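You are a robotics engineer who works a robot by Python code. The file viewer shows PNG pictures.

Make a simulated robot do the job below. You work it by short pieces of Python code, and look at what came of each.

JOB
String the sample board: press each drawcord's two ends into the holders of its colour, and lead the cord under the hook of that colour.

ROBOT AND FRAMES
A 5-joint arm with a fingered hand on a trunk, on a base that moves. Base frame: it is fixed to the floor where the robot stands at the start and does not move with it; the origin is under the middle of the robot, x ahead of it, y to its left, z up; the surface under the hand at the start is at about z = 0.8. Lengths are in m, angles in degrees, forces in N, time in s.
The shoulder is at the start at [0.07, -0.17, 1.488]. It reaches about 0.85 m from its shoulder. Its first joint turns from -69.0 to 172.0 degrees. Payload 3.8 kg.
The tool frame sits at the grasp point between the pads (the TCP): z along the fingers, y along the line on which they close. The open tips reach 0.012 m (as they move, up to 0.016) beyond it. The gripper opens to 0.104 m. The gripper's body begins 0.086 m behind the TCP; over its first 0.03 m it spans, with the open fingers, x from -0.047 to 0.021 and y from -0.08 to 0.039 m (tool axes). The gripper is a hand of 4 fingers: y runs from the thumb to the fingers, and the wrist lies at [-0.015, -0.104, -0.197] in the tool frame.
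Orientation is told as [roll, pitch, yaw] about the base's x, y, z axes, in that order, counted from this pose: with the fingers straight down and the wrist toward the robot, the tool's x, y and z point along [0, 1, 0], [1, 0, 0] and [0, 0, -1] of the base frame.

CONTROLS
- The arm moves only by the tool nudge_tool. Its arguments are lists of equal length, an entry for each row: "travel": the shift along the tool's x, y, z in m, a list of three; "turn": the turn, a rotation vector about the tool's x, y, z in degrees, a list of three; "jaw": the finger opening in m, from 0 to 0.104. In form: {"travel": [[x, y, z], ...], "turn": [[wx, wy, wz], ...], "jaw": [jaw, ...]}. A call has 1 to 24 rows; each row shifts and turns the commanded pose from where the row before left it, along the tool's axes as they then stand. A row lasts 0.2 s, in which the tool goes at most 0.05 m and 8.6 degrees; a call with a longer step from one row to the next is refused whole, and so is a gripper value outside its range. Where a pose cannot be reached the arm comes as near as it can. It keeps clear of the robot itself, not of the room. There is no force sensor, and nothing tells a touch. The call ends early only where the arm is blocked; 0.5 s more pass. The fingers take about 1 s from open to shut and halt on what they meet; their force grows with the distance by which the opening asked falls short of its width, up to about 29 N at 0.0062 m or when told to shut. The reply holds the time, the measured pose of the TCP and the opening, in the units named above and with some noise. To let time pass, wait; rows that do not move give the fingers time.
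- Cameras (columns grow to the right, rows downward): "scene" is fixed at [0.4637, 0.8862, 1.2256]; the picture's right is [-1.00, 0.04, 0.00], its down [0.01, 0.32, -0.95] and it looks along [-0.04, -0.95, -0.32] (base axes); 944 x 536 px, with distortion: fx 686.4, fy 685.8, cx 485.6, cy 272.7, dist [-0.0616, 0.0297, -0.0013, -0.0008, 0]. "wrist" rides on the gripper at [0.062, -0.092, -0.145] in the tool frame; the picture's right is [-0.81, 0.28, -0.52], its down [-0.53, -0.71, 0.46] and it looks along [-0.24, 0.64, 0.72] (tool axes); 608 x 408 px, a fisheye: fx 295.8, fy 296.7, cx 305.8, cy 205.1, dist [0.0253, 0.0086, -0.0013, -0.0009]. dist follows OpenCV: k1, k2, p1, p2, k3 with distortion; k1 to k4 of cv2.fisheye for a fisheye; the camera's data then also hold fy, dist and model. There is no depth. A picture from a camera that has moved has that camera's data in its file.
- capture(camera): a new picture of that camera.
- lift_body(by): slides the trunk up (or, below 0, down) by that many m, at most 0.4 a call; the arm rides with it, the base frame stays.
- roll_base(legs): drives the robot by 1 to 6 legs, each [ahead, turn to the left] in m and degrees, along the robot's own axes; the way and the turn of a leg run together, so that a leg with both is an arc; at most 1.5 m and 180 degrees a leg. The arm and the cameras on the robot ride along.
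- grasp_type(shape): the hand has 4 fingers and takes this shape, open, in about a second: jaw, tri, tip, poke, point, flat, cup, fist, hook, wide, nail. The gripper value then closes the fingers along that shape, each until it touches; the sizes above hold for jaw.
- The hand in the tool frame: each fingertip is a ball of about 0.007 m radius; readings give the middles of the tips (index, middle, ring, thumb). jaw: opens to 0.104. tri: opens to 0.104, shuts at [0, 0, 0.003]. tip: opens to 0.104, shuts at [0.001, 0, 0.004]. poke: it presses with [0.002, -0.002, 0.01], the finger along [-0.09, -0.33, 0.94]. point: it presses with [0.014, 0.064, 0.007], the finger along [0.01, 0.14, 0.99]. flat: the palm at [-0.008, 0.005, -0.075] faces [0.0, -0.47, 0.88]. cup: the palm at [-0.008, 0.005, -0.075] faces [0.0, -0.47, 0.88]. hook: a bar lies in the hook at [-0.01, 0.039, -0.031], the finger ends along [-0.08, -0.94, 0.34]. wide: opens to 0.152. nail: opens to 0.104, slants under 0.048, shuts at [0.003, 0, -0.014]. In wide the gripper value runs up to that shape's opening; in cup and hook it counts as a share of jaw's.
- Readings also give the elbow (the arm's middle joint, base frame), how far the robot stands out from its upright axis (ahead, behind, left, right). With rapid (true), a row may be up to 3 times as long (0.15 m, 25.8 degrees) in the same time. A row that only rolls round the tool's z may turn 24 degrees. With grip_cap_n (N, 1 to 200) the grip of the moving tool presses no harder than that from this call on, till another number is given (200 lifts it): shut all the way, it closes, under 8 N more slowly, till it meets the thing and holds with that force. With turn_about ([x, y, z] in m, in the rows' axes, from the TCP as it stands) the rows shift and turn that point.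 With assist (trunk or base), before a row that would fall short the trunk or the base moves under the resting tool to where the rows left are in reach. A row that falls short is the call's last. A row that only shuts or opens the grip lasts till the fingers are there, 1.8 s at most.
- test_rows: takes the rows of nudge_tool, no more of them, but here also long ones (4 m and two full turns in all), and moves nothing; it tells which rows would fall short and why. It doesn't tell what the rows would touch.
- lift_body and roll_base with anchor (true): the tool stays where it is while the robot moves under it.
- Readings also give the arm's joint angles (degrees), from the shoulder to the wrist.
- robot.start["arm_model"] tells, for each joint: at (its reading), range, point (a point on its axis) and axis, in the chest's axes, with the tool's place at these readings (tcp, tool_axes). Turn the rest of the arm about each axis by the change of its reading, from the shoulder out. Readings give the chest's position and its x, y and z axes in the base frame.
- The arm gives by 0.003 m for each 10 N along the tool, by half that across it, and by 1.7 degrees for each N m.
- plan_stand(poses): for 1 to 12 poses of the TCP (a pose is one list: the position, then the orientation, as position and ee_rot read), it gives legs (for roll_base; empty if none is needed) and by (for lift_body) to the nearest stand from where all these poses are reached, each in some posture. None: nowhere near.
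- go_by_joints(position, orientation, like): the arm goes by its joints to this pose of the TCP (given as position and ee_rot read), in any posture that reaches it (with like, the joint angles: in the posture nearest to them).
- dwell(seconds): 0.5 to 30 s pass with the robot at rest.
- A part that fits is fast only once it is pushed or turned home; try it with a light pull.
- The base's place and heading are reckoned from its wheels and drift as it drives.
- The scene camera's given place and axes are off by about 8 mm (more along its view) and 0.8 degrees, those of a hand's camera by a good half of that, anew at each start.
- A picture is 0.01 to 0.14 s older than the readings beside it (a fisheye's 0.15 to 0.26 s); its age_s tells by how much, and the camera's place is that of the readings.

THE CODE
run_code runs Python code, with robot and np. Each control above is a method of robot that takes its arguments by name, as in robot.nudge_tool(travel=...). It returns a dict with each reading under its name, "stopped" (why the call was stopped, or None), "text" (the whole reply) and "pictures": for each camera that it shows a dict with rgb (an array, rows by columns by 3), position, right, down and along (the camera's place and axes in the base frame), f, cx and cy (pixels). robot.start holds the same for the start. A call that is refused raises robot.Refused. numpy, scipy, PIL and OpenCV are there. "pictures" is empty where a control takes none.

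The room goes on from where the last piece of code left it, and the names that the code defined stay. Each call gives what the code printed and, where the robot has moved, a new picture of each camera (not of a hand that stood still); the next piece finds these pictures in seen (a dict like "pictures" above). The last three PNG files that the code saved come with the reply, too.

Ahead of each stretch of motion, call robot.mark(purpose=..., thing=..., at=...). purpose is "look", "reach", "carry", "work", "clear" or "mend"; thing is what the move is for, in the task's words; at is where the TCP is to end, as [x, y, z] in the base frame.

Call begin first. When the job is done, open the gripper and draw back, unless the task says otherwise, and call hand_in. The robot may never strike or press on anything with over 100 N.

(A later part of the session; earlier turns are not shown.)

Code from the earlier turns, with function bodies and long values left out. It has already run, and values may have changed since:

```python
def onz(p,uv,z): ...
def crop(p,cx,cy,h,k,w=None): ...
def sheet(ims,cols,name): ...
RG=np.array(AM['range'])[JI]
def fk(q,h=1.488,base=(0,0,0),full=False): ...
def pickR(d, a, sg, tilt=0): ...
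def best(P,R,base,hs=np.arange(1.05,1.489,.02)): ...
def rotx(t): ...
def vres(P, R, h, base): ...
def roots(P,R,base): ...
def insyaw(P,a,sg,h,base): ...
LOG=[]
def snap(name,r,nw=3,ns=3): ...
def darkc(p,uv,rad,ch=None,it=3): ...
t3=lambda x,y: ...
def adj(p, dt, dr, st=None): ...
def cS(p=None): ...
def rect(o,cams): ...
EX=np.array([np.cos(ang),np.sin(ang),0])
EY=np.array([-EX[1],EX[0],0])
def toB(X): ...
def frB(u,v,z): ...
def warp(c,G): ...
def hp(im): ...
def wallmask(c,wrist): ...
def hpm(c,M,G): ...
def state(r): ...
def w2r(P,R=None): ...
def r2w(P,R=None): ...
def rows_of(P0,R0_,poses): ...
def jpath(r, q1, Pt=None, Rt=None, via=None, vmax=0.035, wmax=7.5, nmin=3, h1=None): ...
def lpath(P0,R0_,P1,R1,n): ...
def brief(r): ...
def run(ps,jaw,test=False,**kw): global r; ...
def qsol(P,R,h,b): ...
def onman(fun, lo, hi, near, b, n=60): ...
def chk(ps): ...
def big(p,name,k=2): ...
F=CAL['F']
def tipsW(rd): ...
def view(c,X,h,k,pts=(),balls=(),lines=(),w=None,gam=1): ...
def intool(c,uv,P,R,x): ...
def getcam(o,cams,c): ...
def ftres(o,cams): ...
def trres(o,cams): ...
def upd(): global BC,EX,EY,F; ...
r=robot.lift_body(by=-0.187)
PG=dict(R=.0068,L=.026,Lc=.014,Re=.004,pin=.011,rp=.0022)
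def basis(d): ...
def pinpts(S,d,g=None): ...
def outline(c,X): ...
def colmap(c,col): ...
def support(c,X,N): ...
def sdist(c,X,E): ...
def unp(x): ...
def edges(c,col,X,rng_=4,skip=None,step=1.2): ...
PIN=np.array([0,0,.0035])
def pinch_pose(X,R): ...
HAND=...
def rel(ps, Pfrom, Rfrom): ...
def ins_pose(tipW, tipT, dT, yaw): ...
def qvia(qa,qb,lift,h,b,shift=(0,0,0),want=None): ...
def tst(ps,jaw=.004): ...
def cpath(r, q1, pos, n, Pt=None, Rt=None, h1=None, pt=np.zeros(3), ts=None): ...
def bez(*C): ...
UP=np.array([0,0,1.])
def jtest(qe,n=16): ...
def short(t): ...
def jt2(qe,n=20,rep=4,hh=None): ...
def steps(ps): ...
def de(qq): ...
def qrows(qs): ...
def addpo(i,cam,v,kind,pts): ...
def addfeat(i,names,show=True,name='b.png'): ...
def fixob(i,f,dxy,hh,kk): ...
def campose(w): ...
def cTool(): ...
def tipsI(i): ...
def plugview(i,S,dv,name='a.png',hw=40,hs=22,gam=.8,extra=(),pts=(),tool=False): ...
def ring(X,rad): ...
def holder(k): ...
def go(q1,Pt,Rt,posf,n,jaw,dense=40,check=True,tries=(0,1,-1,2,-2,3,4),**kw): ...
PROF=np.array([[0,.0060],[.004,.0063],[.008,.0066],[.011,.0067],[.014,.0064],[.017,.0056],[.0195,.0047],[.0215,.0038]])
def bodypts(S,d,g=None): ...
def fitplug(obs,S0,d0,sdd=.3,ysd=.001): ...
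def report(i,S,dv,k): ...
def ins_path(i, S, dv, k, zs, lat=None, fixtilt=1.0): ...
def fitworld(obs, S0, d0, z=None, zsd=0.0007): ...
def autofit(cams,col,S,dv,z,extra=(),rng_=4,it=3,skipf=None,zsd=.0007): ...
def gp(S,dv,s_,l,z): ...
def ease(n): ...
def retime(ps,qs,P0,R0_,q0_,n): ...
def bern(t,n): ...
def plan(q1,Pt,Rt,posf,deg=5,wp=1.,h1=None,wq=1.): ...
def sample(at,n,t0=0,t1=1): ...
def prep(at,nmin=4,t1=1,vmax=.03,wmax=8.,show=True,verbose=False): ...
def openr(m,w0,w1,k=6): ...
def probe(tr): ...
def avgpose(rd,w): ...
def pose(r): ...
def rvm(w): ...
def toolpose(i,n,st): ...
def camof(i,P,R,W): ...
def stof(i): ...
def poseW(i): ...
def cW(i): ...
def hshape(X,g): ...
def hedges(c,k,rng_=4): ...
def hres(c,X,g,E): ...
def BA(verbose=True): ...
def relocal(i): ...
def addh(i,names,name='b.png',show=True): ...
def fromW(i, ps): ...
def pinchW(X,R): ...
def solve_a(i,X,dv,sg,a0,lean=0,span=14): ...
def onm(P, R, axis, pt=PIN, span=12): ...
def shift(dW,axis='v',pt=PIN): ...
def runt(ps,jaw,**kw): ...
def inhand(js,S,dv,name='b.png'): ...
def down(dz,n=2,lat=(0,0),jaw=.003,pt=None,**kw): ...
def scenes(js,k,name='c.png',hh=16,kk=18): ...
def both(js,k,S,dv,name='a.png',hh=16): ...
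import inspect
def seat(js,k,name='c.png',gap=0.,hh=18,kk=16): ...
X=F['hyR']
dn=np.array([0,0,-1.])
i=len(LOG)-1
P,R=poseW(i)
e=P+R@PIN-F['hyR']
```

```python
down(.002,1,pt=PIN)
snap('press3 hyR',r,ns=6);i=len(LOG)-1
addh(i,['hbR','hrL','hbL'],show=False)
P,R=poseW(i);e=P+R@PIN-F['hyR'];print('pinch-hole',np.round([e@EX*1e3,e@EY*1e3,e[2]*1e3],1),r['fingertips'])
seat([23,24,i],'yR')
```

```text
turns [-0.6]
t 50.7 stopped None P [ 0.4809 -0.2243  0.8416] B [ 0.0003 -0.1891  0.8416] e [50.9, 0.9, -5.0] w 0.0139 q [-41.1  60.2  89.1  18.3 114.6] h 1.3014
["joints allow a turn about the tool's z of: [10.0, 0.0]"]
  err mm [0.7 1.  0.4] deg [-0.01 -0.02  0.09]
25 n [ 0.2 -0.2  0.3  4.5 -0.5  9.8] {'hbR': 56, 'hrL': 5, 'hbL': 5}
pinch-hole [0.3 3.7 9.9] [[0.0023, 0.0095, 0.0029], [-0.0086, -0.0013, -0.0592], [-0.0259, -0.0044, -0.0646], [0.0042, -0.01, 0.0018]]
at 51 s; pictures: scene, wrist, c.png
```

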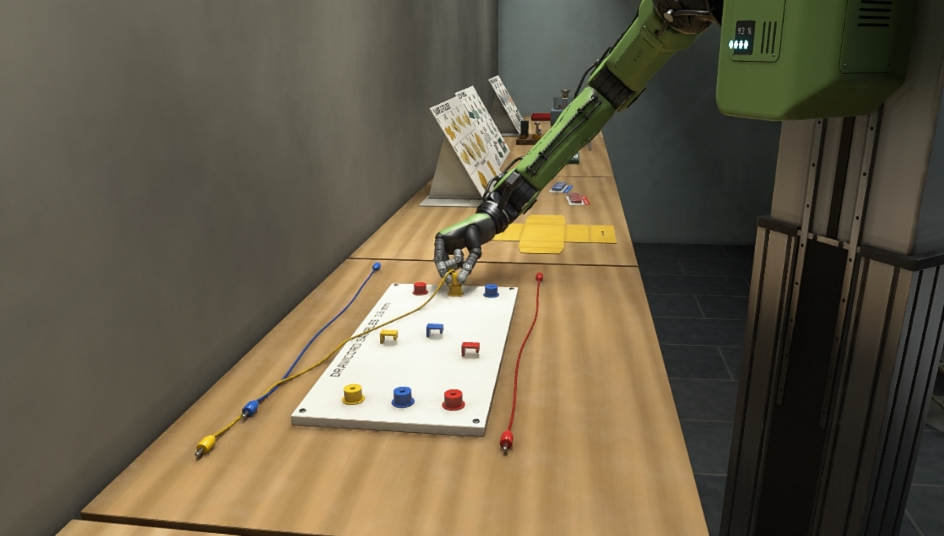

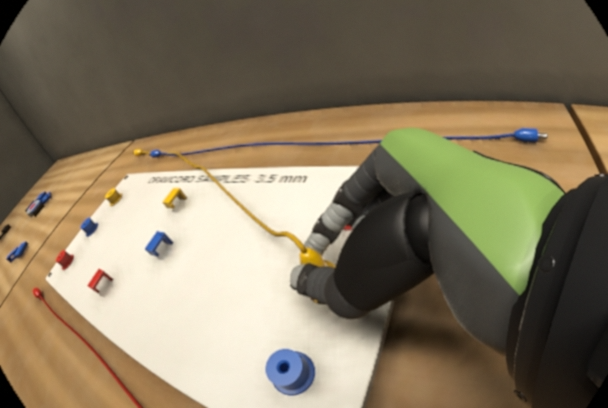

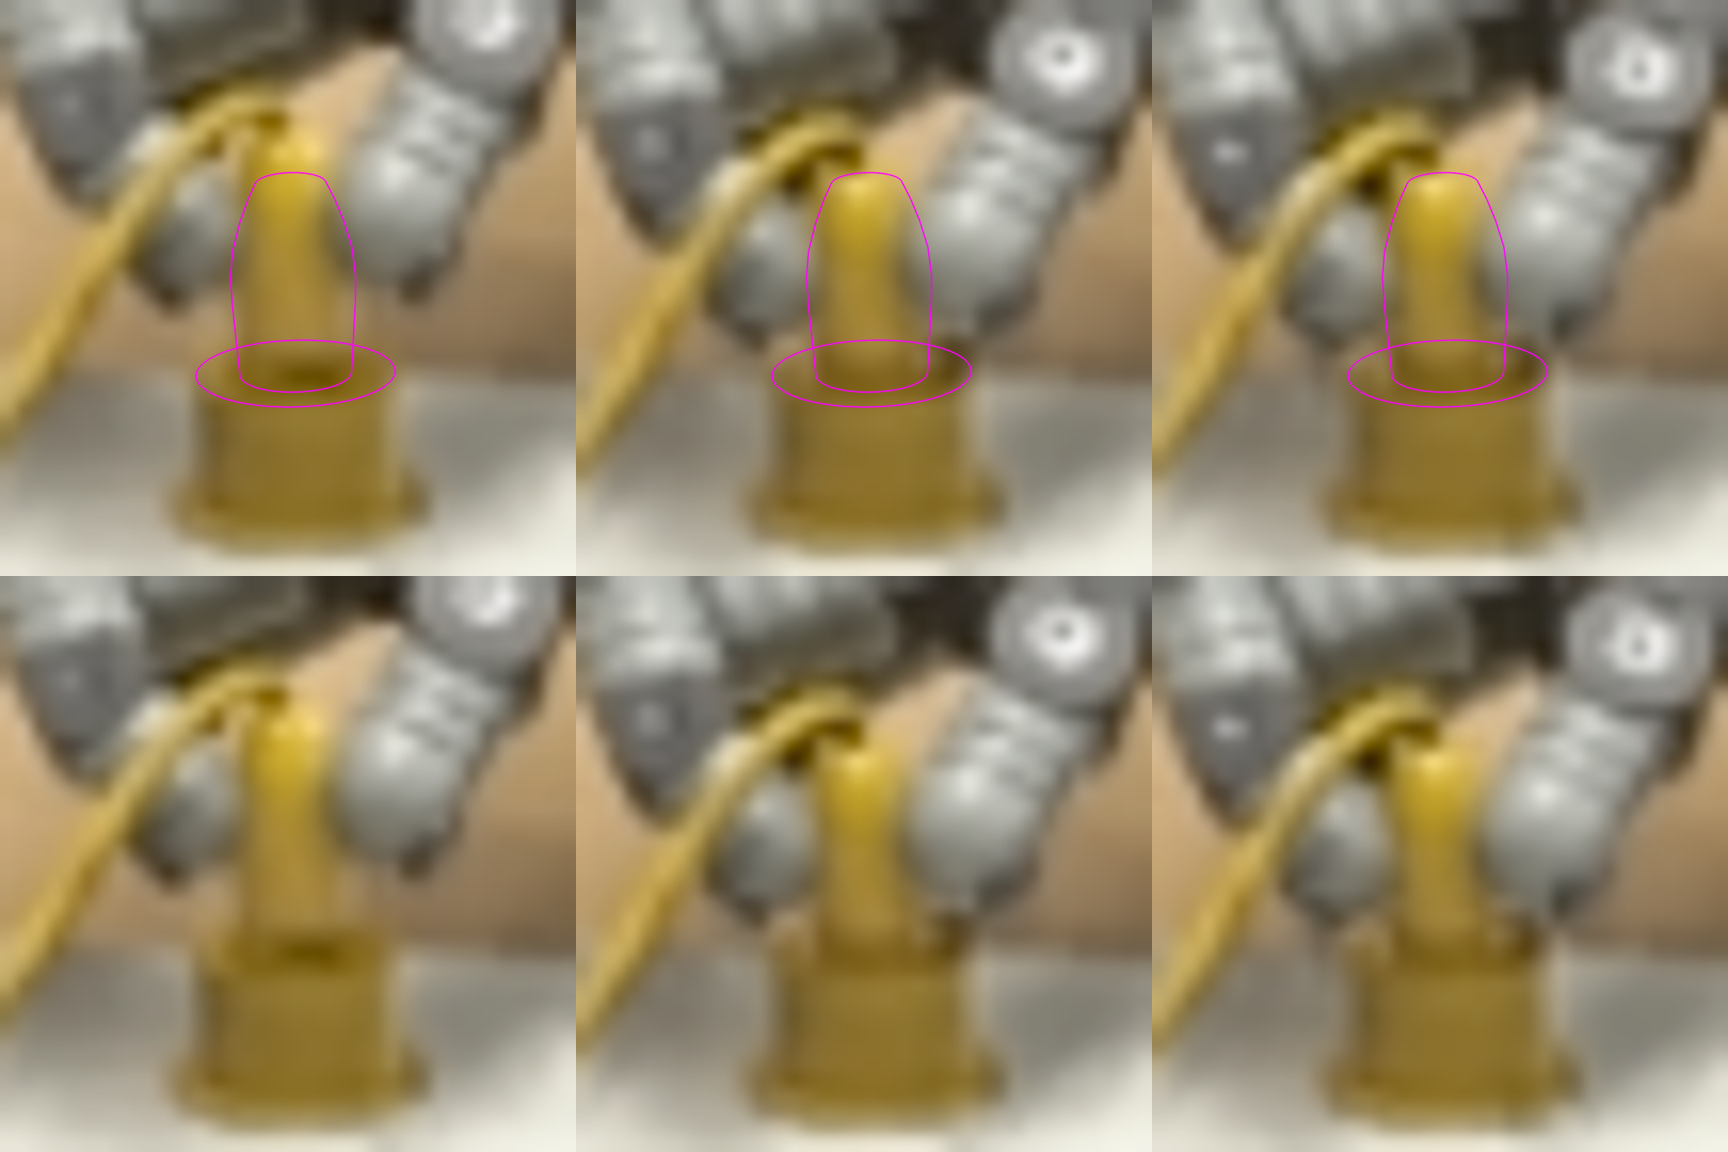

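```python
down(-.0105,3,pt=PIN)
snap('pull hyR',r,ns=6);i=len(LOG)-1
addh(i,['hbR','hrL','hbL'],show=False)
P,R=poseW(i);e=P+R@PIN-F['hyR'];print('pinch-hole',np.round([e@EX*1e3,e@EY*1e3,e[2]*1e3],1),r['fingertips'])
seat([22,25,i],'yR')
```

```text
turns [1.  2.  3.1]
t 51.5 stopped None P [ 0.4804 -0.2263  0.845 ] B [ 0.0002 -0.1911  0.845 ] e [50.5, 1.7, -2.6] w 0.013 q [-42.4  62.5  89.3  19.8 115.3] h 1.2998
["joints allow a turn about the tool's z of: [20.0, 0.0]"]
  err mm [-0.6 -1.9 -7.1] deg [-0.42  0.69 -0.71]
26 n [ 0.8  1.2 -1.5  1.  -0.4 -6.9] {'hbR': 58, 'hrL': 4, 'hbL': 6}
pinch-hole [ 0.4  3.1 11.4] [[0.0014, 0.0101, 0.0024], [-0.0086, -0.0013, -0.0592], [-0.0259, -0.0044, -0.0646], [0.001, -0.0103, 0.0013]]
at 52 s; pictures: scene, wrist, c.png
```

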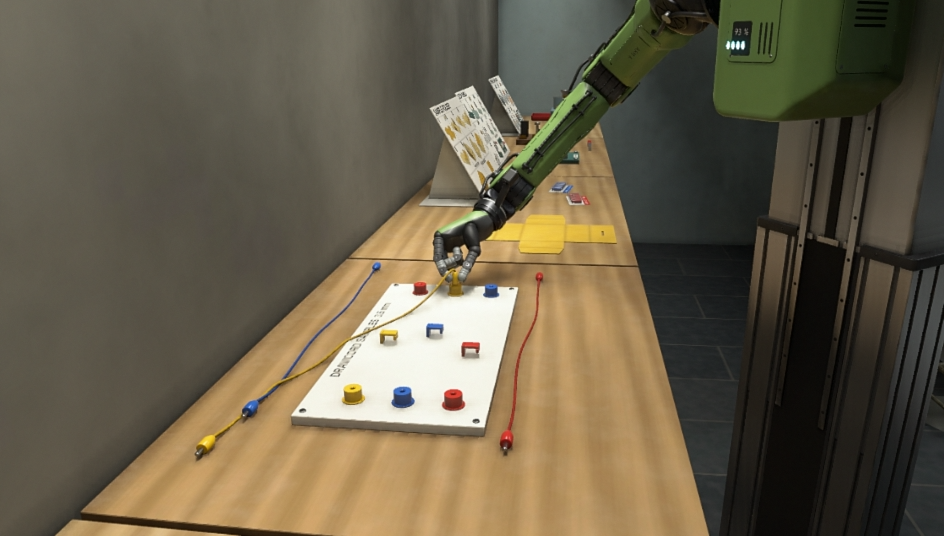

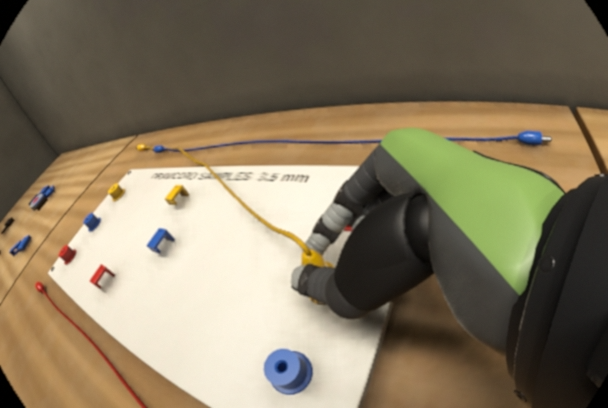

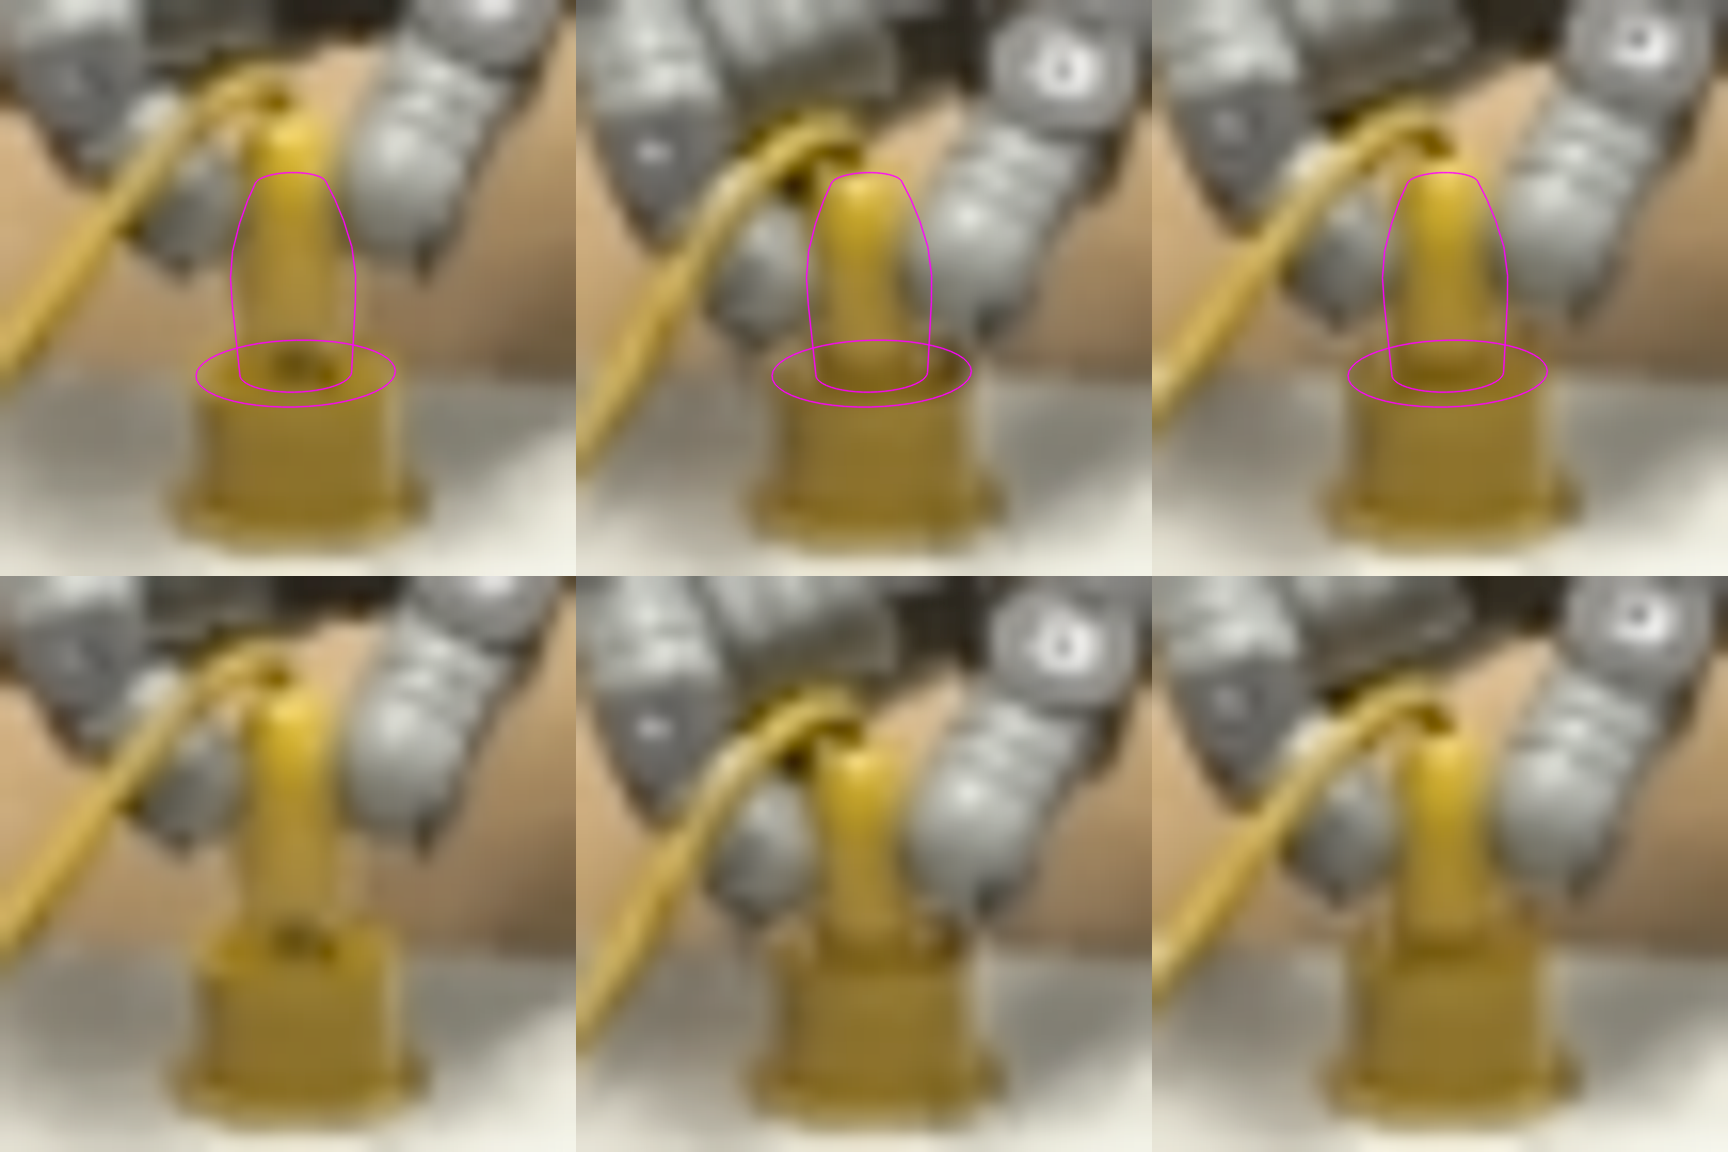

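```python
robot.mark(purpose='clear',thing='yellow drawcord right end',at=[0.480,-0.226,0.847])
r=robot.nudge_tool(travel=[[0,0,0]],turn=[[0,0,0]],jaw=[.028]);brief(r)
snap('open hyR',r,ns=6);i=len(LOG)-1
addh(i,['hbR','hrL','hbL'],show=False)
seat([25,26,i],'yR')
X=F['hyR'];dn=np.array([0,0,-1.])
sheet([view(cW(j),X+[0,0,.01],36,8,gam=.7,lines=[outline(cW(j),bodypts(X,dn)),ring(X,.0107)]) for j in (21,26,i)],3,'b.png')
```

```text
t 53.0 stopped None P [ 0.4795 -0.2277  0.8463] B [-0.0005 -0.1927  0.8463] e [50.6, 1.7, -2.7] w 0.0276 q [-42.4  62.7  89.2  19.9 115.5] h 1.3
["joints allow a turn about the tool's z of: [20.0, 0.0]"]
27 n [ 0.2  1.1 -1.2  0.1 -0.2  2.6] {'hbR': 55, 'hrL': 5, 'hbL': 4}
at 53 s; pictures: scene, wrist, c.png, b.png
```

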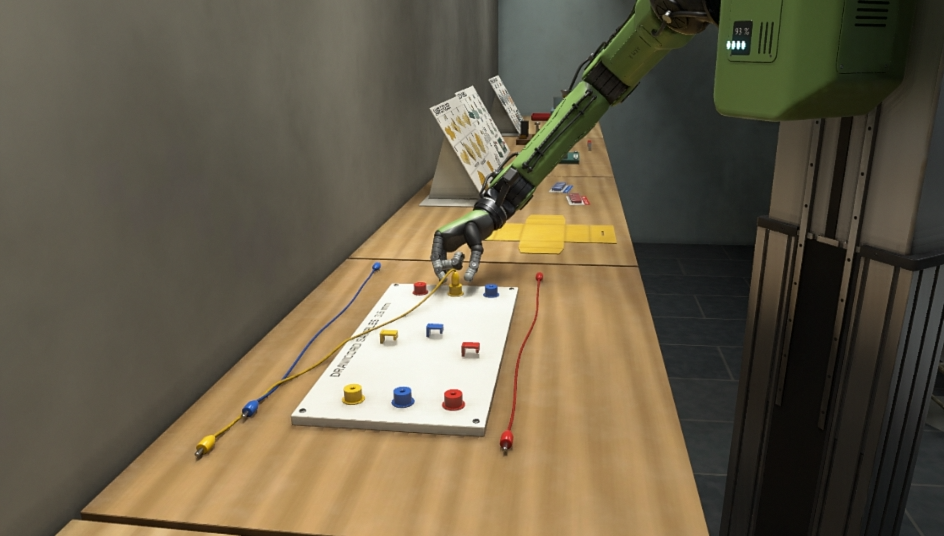

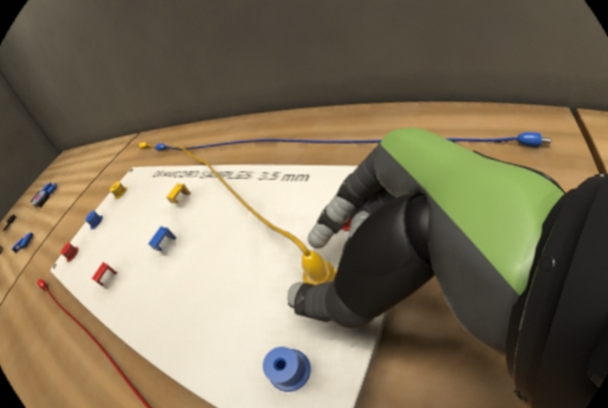

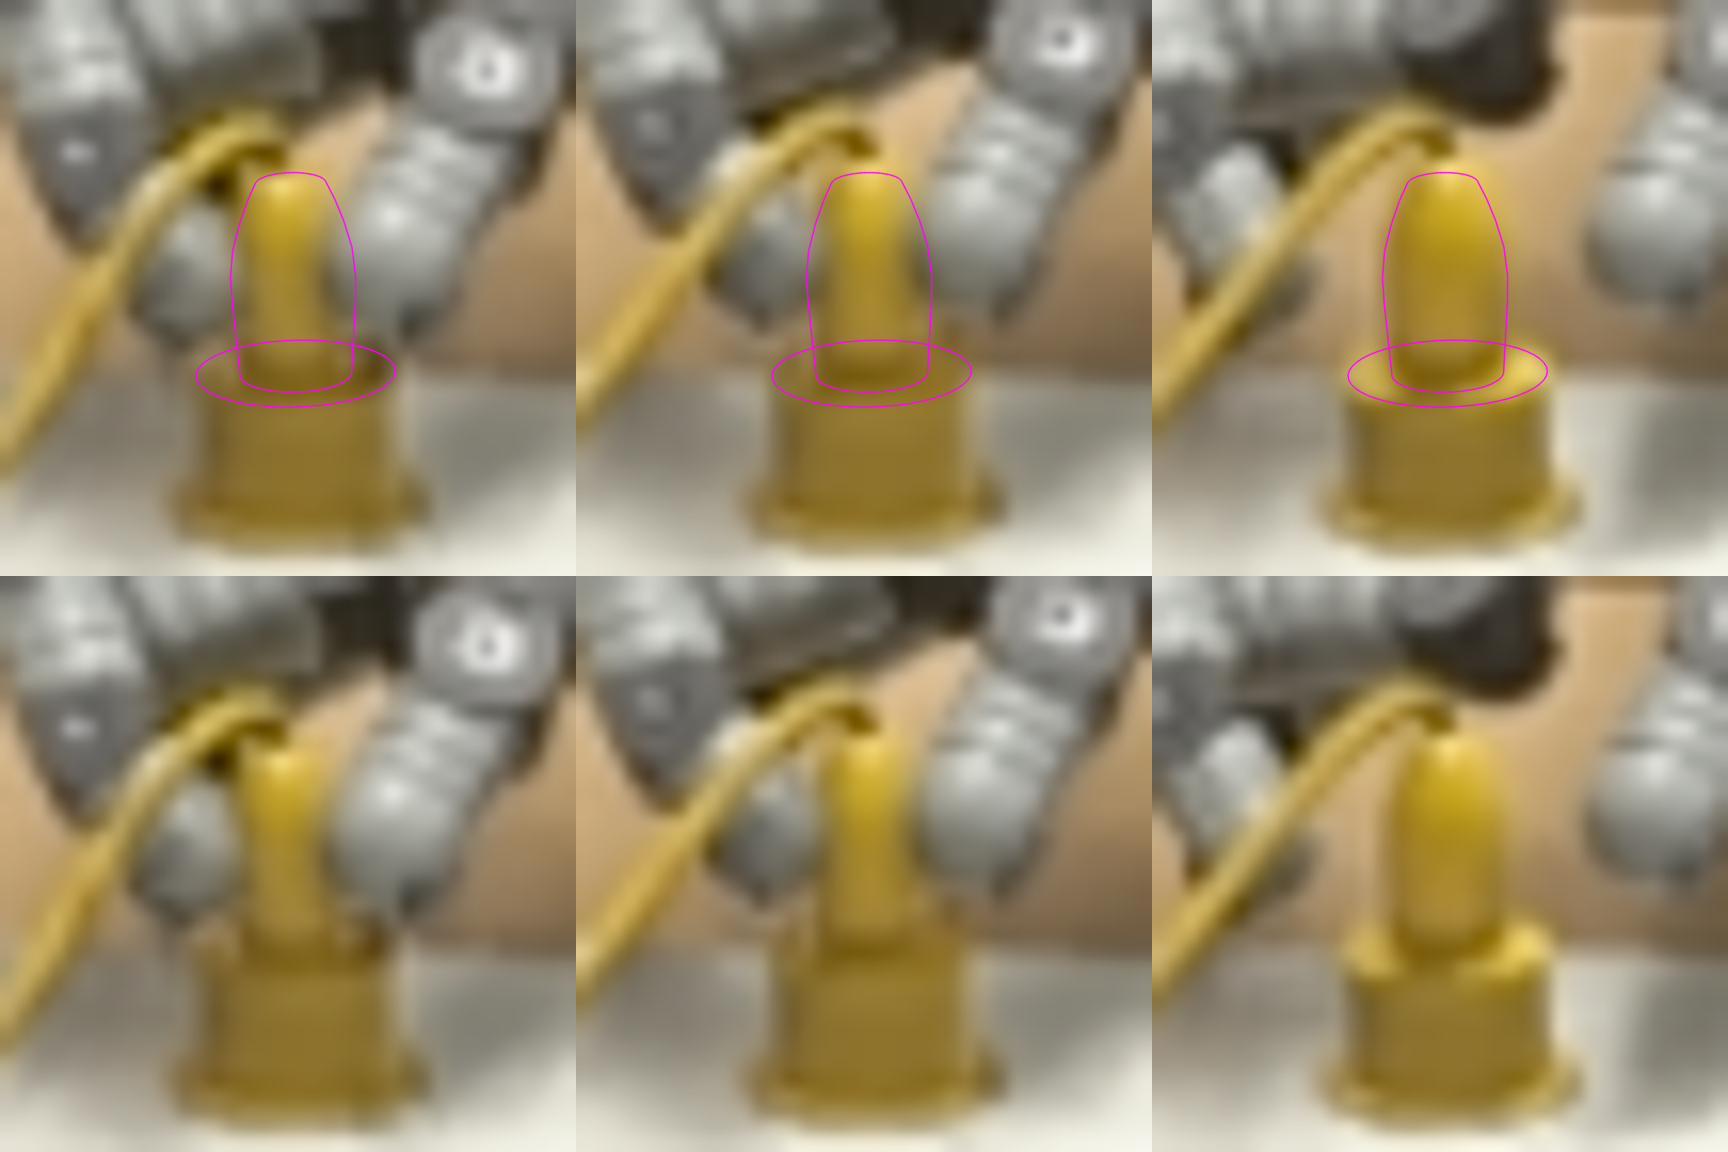

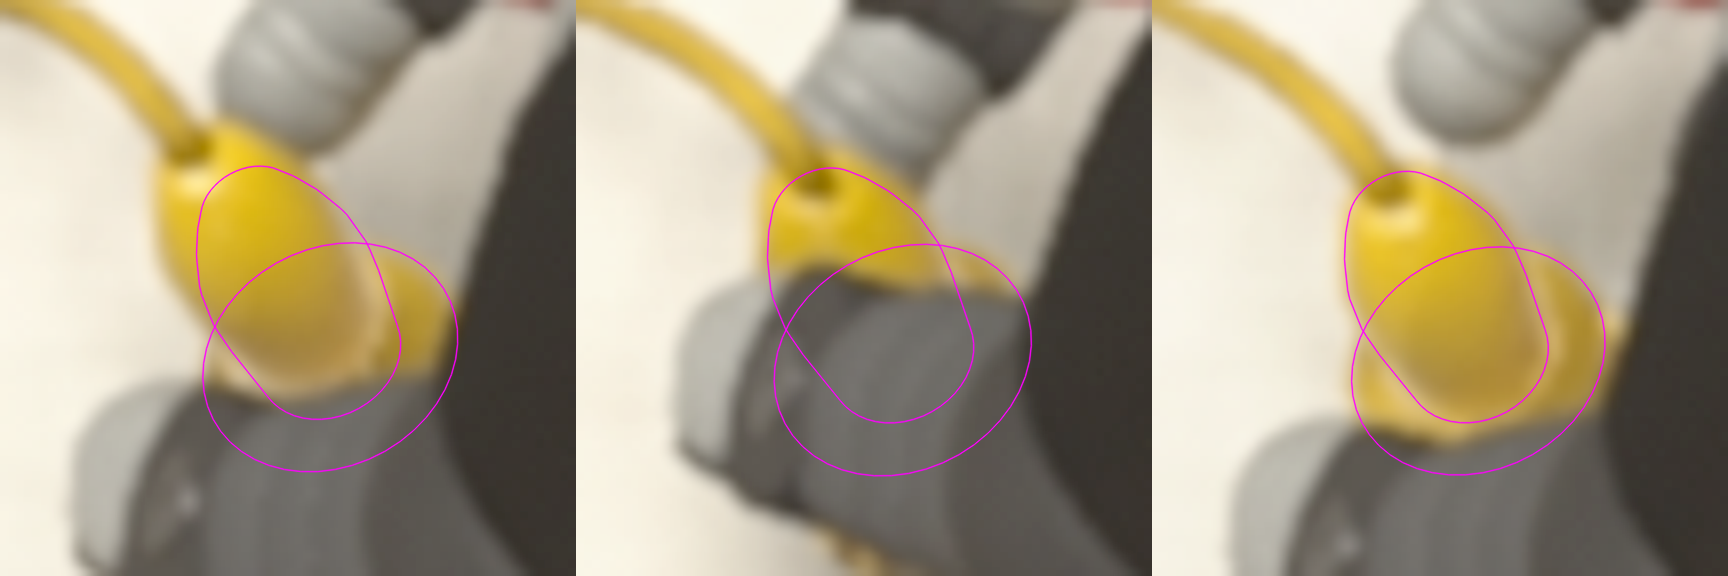

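```python
i=27;c=cS(LOG[i]['s'])
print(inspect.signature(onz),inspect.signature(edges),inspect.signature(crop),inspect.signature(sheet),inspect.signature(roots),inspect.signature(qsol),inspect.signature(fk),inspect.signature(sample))
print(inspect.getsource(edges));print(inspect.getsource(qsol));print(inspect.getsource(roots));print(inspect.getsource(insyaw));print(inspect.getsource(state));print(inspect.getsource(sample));print(HAND,RG,PG,PROF)
X=onz(c,[206,446],.809);print(toB(X))
v=view(c,X,24,20,gam=.8);v2=view(cW(i),X,14,34,gam=.8);sheet([v,v2],2,'a.png')
```

```text
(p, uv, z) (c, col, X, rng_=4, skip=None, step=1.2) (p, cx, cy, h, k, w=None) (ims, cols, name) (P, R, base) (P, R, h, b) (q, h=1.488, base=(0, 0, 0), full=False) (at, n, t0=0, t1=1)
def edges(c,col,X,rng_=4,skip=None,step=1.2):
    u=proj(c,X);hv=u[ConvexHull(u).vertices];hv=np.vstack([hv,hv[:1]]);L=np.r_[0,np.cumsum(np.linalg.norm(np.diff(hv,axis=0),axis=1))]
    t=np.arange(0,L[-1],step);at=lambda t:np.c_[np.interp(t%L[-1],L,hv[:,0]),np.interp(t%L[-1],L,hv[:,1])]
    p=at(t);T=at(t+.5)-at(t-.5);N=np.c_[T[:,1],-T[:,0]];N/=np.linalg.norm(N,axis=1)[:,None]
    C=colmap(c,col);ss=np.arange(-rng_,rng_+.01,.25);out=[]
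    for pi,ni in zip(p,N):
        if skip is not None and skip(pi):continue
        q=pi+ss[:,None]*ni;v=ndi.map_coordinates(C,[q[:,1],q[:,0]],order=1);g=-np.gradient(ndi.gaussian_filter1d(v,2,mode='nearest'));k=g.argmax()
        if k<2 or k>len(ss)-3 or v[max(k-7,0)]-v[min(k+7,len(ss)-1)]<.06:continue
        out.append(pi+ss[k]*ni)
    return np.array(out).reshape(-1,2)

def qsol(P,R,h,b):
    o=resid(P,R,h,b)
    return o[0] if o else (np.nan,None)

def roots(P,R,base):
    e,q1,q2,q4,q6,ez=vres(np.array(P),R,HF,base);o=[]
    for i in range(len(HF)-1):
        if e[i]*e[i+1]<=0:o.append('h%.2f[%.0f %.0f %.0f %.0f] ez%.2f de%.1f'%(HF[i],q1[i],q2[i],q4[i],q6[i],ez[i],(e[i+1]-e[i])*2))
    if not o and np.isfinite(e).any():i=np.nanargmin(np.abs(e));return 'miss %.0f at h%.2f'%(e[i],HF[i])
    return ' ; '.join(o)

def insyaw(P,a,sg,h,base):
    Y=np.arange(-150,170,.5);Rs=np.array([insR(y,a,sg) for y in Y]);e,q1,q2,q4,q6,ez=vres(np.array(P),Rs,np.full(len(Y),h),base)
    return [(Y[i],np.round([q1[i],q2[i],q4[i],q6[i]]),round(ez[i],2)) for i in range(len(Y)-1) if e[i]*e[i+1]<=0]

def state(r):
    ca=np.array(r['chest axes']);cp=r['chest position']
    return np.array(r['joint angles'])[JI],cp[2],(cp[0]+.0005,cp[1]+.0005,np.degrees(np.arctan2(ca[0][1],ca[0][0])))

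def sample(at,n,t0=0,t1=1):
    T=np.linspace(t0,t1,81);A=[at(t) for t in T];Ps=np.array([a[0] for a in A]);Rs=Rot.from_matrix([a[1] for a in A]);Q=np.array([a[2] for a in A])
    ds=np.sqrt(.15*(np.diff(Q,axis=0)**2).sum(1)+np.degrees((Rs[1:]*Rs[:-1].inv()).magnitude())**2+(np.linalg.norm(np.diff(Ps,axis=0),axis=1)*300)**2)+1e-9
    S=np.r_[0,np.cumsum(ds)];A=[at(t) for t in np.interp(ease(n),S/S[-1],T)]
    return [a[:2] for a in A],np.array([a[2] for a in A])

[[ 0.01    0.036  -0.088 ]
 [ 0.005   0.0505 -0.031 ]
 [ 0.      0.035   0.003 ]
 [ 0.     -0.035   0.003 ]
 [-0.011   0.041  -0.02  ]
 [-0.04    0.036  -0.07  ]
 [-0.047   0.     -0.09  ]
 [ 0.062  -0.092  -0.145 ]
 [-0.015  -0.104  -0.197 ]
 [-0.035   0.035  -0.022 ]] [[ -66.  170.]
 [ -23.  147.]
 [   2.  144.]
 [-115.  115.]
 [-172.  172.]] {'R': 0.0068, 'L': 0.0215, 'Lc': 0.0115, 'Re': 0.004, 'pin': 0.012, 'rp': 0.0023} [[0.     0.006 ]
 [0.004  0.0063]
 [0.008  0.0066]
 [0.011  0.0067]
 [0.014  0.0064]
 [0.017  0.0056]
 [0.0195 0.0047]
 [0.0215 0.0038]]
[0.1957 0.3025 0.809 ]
at 53 s; pictures: a.png
```

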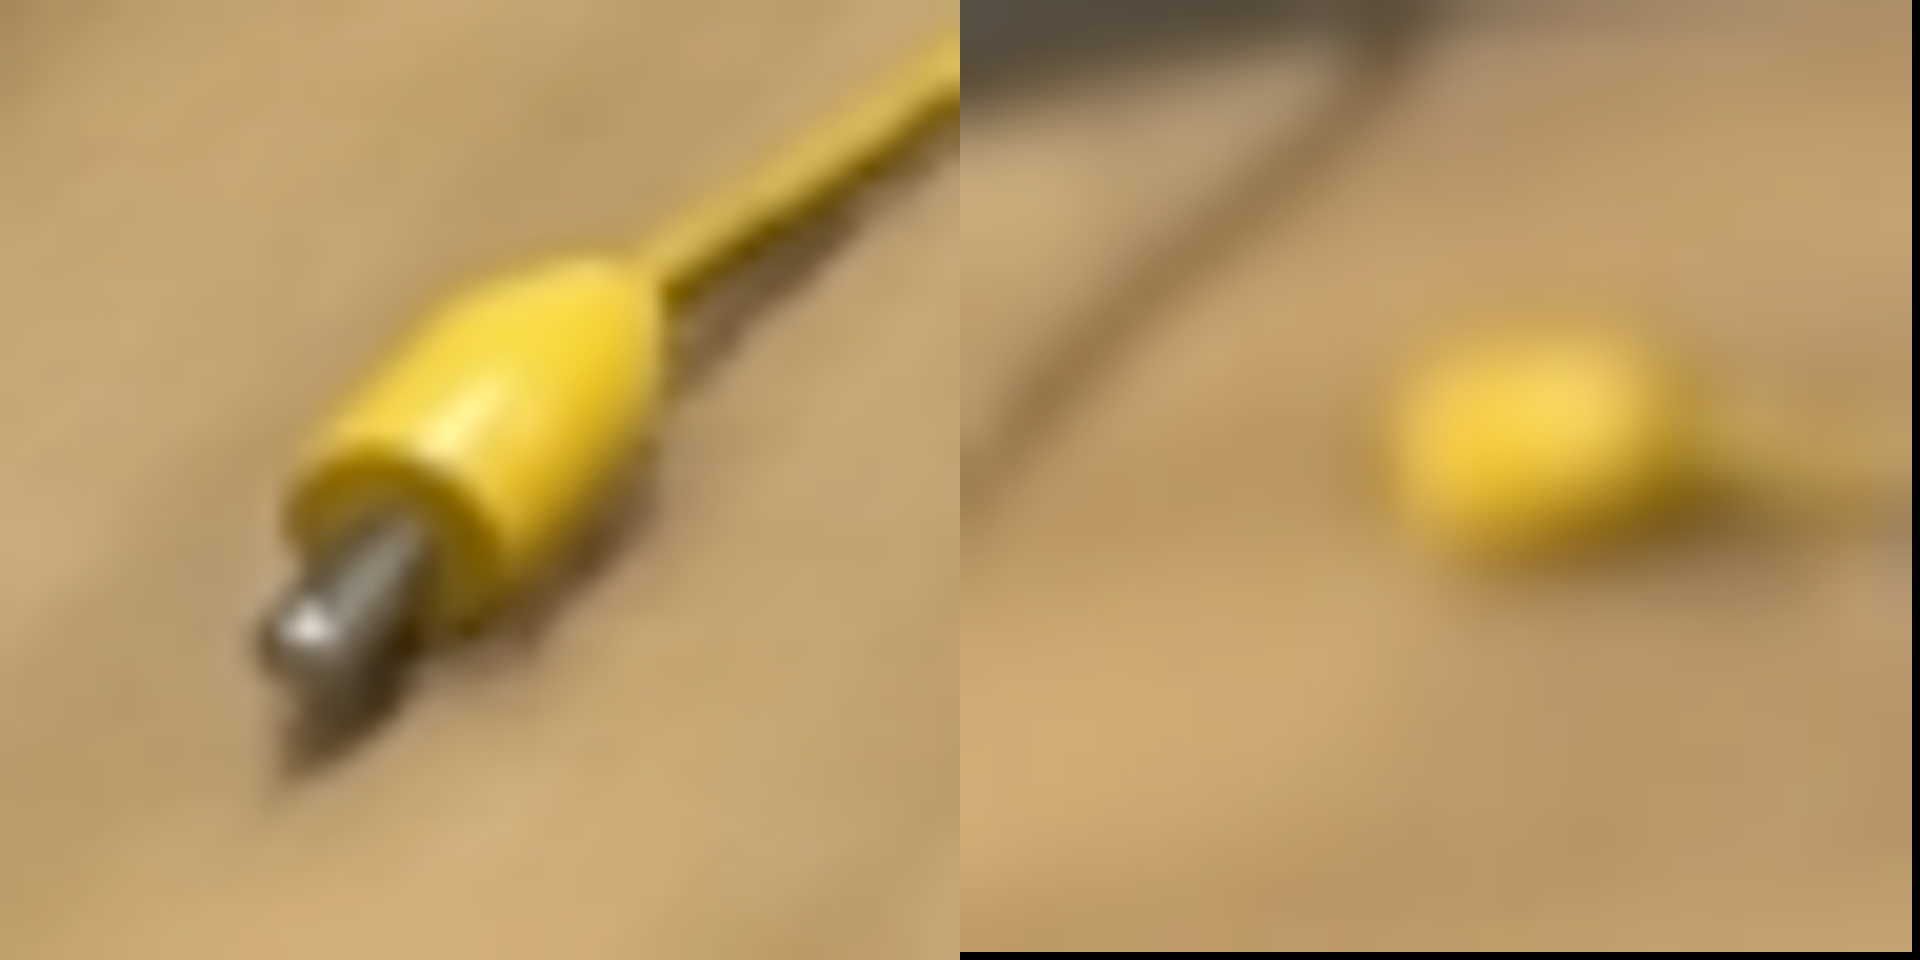

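```python
ex=[(c,'tip',v.inv(305,640)),(c,'sh',v.inv(392,540))]
S,dv=autofit([c],'y',X+EY*.009,EY.copy(),.809,extra=ex)
SyL,dyL=S,dv
sheet([view(c,X,24,20,gam=.8,lines=[outline(c,bodypts(S,dv)),outline(c,pinpts(S,dv))])],1,'a.png')
q,h,b=state(r);print(q,h,b)
dh=dv*[1,1,0];dh/=np.linalg.norm(dh)
for a in range(45,80,4):
    for lean in (-10,0,10):
        P,R=pinch_pose(gp(S,dh,.0095,0,.811),pickR(dh,a,1,lean));print(a,lean,roots(P,R,b))
```

```text
S [0.1976 0.3081 0.8093] mid z 0.8092 heading 81.8 pitch 0.6 cost 23.9
S [0.1981 0.3072 0.8089] mid z 0.8092 heading 80.5 pitch -1.8 cost 25.2
S [0.1981 0.3073 0.809 ] mid z 0.8093 heading 80.7 pitch -1.5 cost 26.8
[-42.4  62.7  89.2  19.9 115.5] 1.3 (0.0004, -0.00039999999999999996, np.float64(23.79669293859653))
45 -10 miss 4 at h1.19
45 0 miss 8 at h1.24
45 10 miss 13 at h1.22
49 -10 miss 1 at h1.19
49 0 miss 5 at h1.17
49 10 miss 11 at h1.22
53 -10 miss -2 at h1.26
53 0 miss 2 at h1.16
53 10 miss 8 at h1.21
57 -10 miss -5 at h1.26
57 0 miss -0 at h1.24
57 10 miss 5 at h1.11
61 -10 miss -9 at h1.26
61 0 miss -4 at h1.23
61 10 miss 2 at h1.10
65 -10 miss -12 at h1.25
65 0 miss -7 at h1.22
65 10 miss -1 at h1.17
69 -10 miss -16 at h1.24
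69 0 miss -10 at h1.21
69 10 miss -4 at h1.14
73 -10 miss -19 at h1.23
73 0 miss -14 at h1.19
73 10 miss -7 at h1.10
77 -10 miss -23 at h1.22
77 0 miss -17 at h1.17
77 10
at 53 s; pictures: a.png
```

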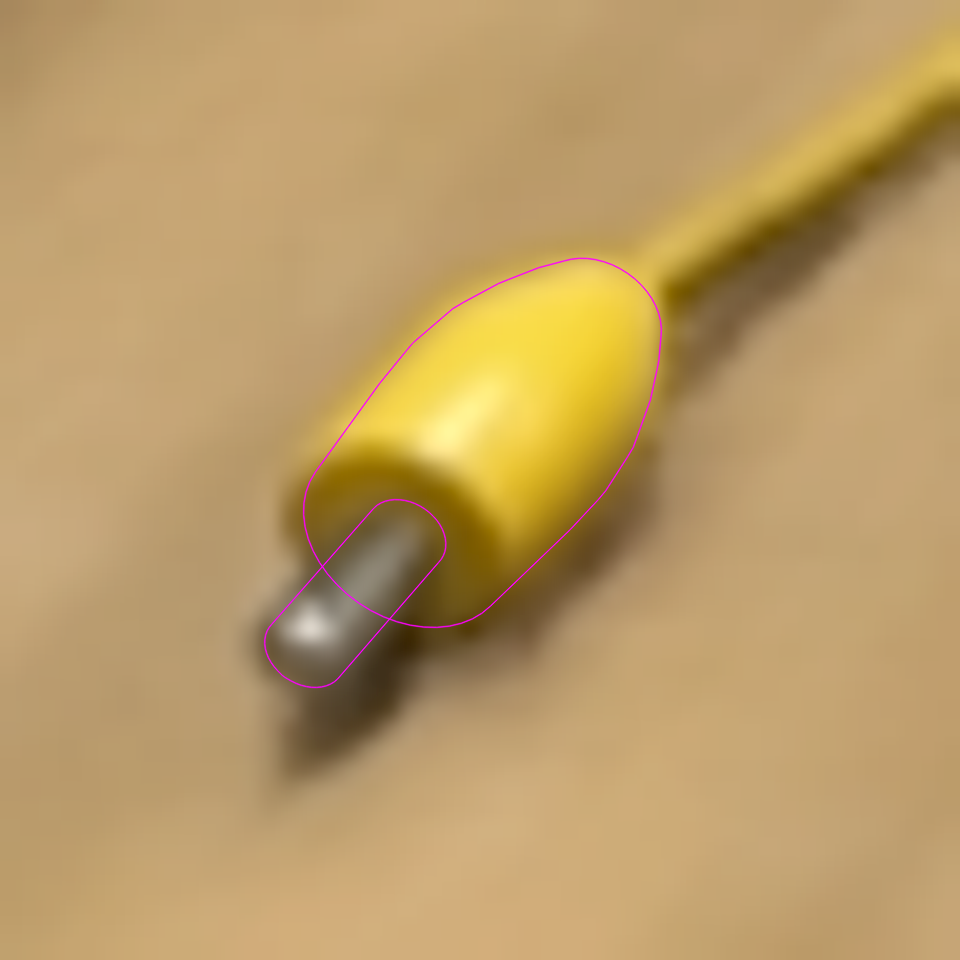

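```python
Xg=gp(SyL,dh,.0095,0,.811)
for hh in (1.3,1.27,1.25,1.22,1.2,1.17,1.14,1.1):
    o=onman(lambda a:(*pinch_pose(Xg,pickR(dh,a,1,0)),hh),45,75,56,b)
    if o is None:print(hh);continue
    a=o[0]
    Pi=w2r(F['hyL']+[0,0,.02])
    print(hh,'a',round(a,1),o[3].round(),'ins',insyaw(Pi,a,1,hh,b))
```

```text
no root; best nan
1.3
no root; best nan
1.27
1.25 a 56.5 [ 55.  -2.  19. -26.  46.] ins []
1.22 a 56.4 [ 50.  -2.  36. -37.  46.] ins []
1.2 a 56.3 [ 48.  -2.  42. -42.  46.] ins []
1.17 a 56.2 [ 48.  -2.  49. -48.  46.] ins []
1.14 a 56.1 [ 49.  -2.  54. -54.  46.] ins []
1.1 a 56.0 [ 50.  -2.  59. -60.  46.] ins []
at 53 s; pictures: none, as the robot has not moved
```

```python
for k in ('yL','bL','rL'):
  Pi=w2r(F['h'+k]+[0,0,.02])
  for hh in (1.4,1.35,1.3,1.27,1.25,1.22):print(k,hh,insyaw(Pi,56.4,1,hh,b))
```

```text
yL 1.4 [(np.float64(-13.5), array([ 10.,  -8.,  65., -11.]), np.float64(1.07))]
yL 1.35 [(np.float64(-13.5), array([  7.,  -9.,  79., -22.]), np.float64(1.02))]
yL 1.3 [(np.float64(-13.0), array([  6., -10.,  90., -33.]), np.float64(0.97))]
yL 1.27 []
yL 1.25 []
yL 1.22 []
bL 1.4 [(np.float64(-12.5), array([  1., -13.,  75., -12.]), np.float64(1.07))]
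bL 1.35 [(np.float64(-12.0), array([ -2., -14.,  88., -23.]), np.float64(1.02))]
bL 1.3 [(np.float64(-11.0), array([ -3., -16.,  98., -33.]), np.float64(0.97))]
bL 1.27 []
bL 1.25 []
bL 1.22 []
rL 1.4 [(np.float64(-12.0), array([ -8., -18.,  82., -11.]), np.float64(1.08))]
rL 1.35 []
rL 1.3 []
rL 1.27 []
rL 1.25 []
rL 1.22 []
at 53 s; pictures: none, as the robot has not moved
```

```python
q,h,b=state(r);P0,R0r=pose(r)
HG_=1.22;hov=.014
a,Pg,Rg,qg=onman(lambda a:(*pinch_pose(Xg+UP*hov,pickR(dh,a,1,0)),HG_),45,75,56,b)
Pt=Pg+UP*(h-HG_);print(a,qg.round(1),Pt)
back=-R0r[:,2]
posf=bez(P0,P0+back*.04+UP*.09,P0+UP*.16+w2r(EY*.08)-w2r([0,0,0]),Pt+UP*.04-w2r(EY*.15+EX*.04)+w2r([0,0,0]),Pt)
at=plan(qg,Pt,Rg,posf)
ps=prep(at,verbose=True,vmax=.045)
```

```text
56.313558263380465 [ 48.7  -2.3  40.2 -40.6  45.9] [0.756  0.2214 0.9079]
rows 23 (np.float64(0.0342), np.float64(7.76)) q range [-43.  -2.  40. -41.  46.] [ 49.  67.  89.  50. 119.]
max u [0.234 0.249 0.233 0.163 0.239 0.234 0.198 0.106 0.094 0.233] 
min z [0.914 0.874 0.85  0.852 0.855 0.864 0.871 0.994 0.922 0.838]
[[-0.001 -0.195  0.853]
 [ 0.001 -0.196  0.89 ]
 [ 0.013 -0.167  0.939]
 [ 0.03  -0.11   0.955]
 [ 0.052 -0.049  0.961]
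 [ 0.079  0.012  0.963]
 [ 0.11   0.072  0.959]
 [ 0.14   0.133  0.947]
 [ 0.165  0.192  0.931]
 [ 0.184  0.247  0.915]
 [ 0.196  0.286  0.907]
 [ 0.198  0.296  0.908]]
at 53 s; pictures: scene, wrist
```

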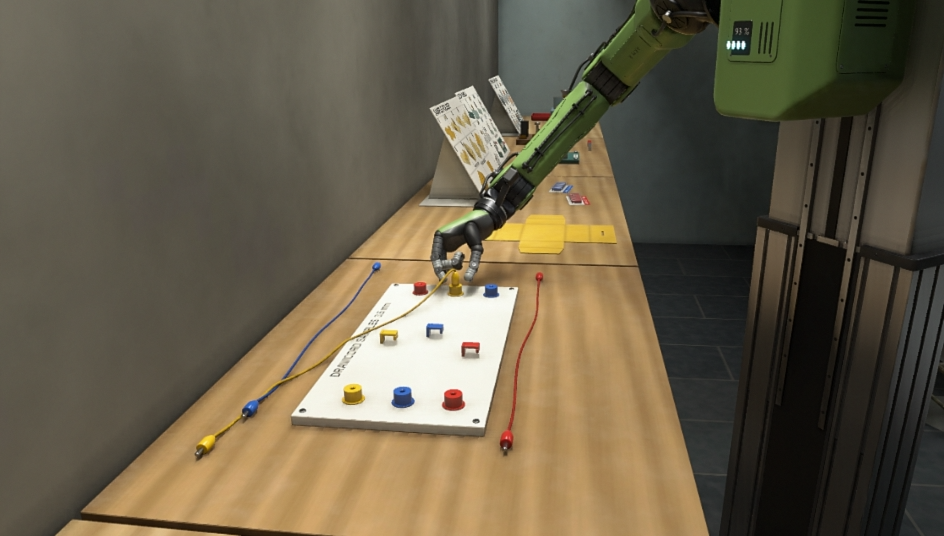

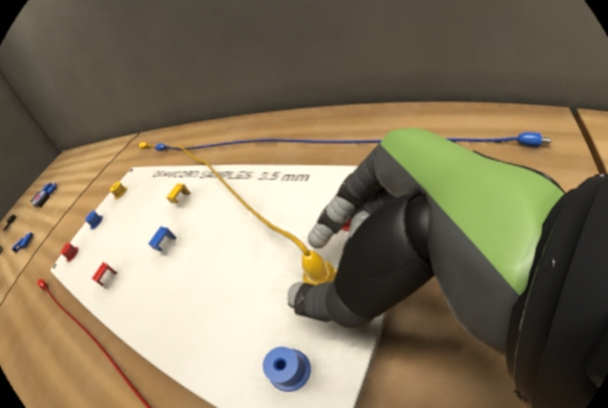

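```python
robot.mark(purpose='reach',thing='yellow drawcord left end',at=[float(x) for x in w2r(Xg)])
run(ps,.028)
snap('over yL',r);i=len(LOG)-1
addh(i,['hyL','hbL','hrL'])
vv=plugview(i,SyL,dyL,hw=30,hs=30)
```

```text
t 58.0 stopped None P [0.7552 0.2247 0.9097] B [0.1968 0.299  0.9097] e [33.9, -0.2, -9.3] w 0.0275 q [ 48.7  -2.5  40.3 -40.4  45.8] h 1.3
["joints allow a turn about the tool's z of: [0.0, 0.0]"]
  err mm [-0.7  3.3  1.8] deg [ 0.16 -0.23  0.22]
28 n [0. 0. 0. 0. 0. 0.] {'hyL': 0, 'hbL': 0, 'hrL': 0}
at 58 s; pictures: scene, wrist, b.png, a.png
```

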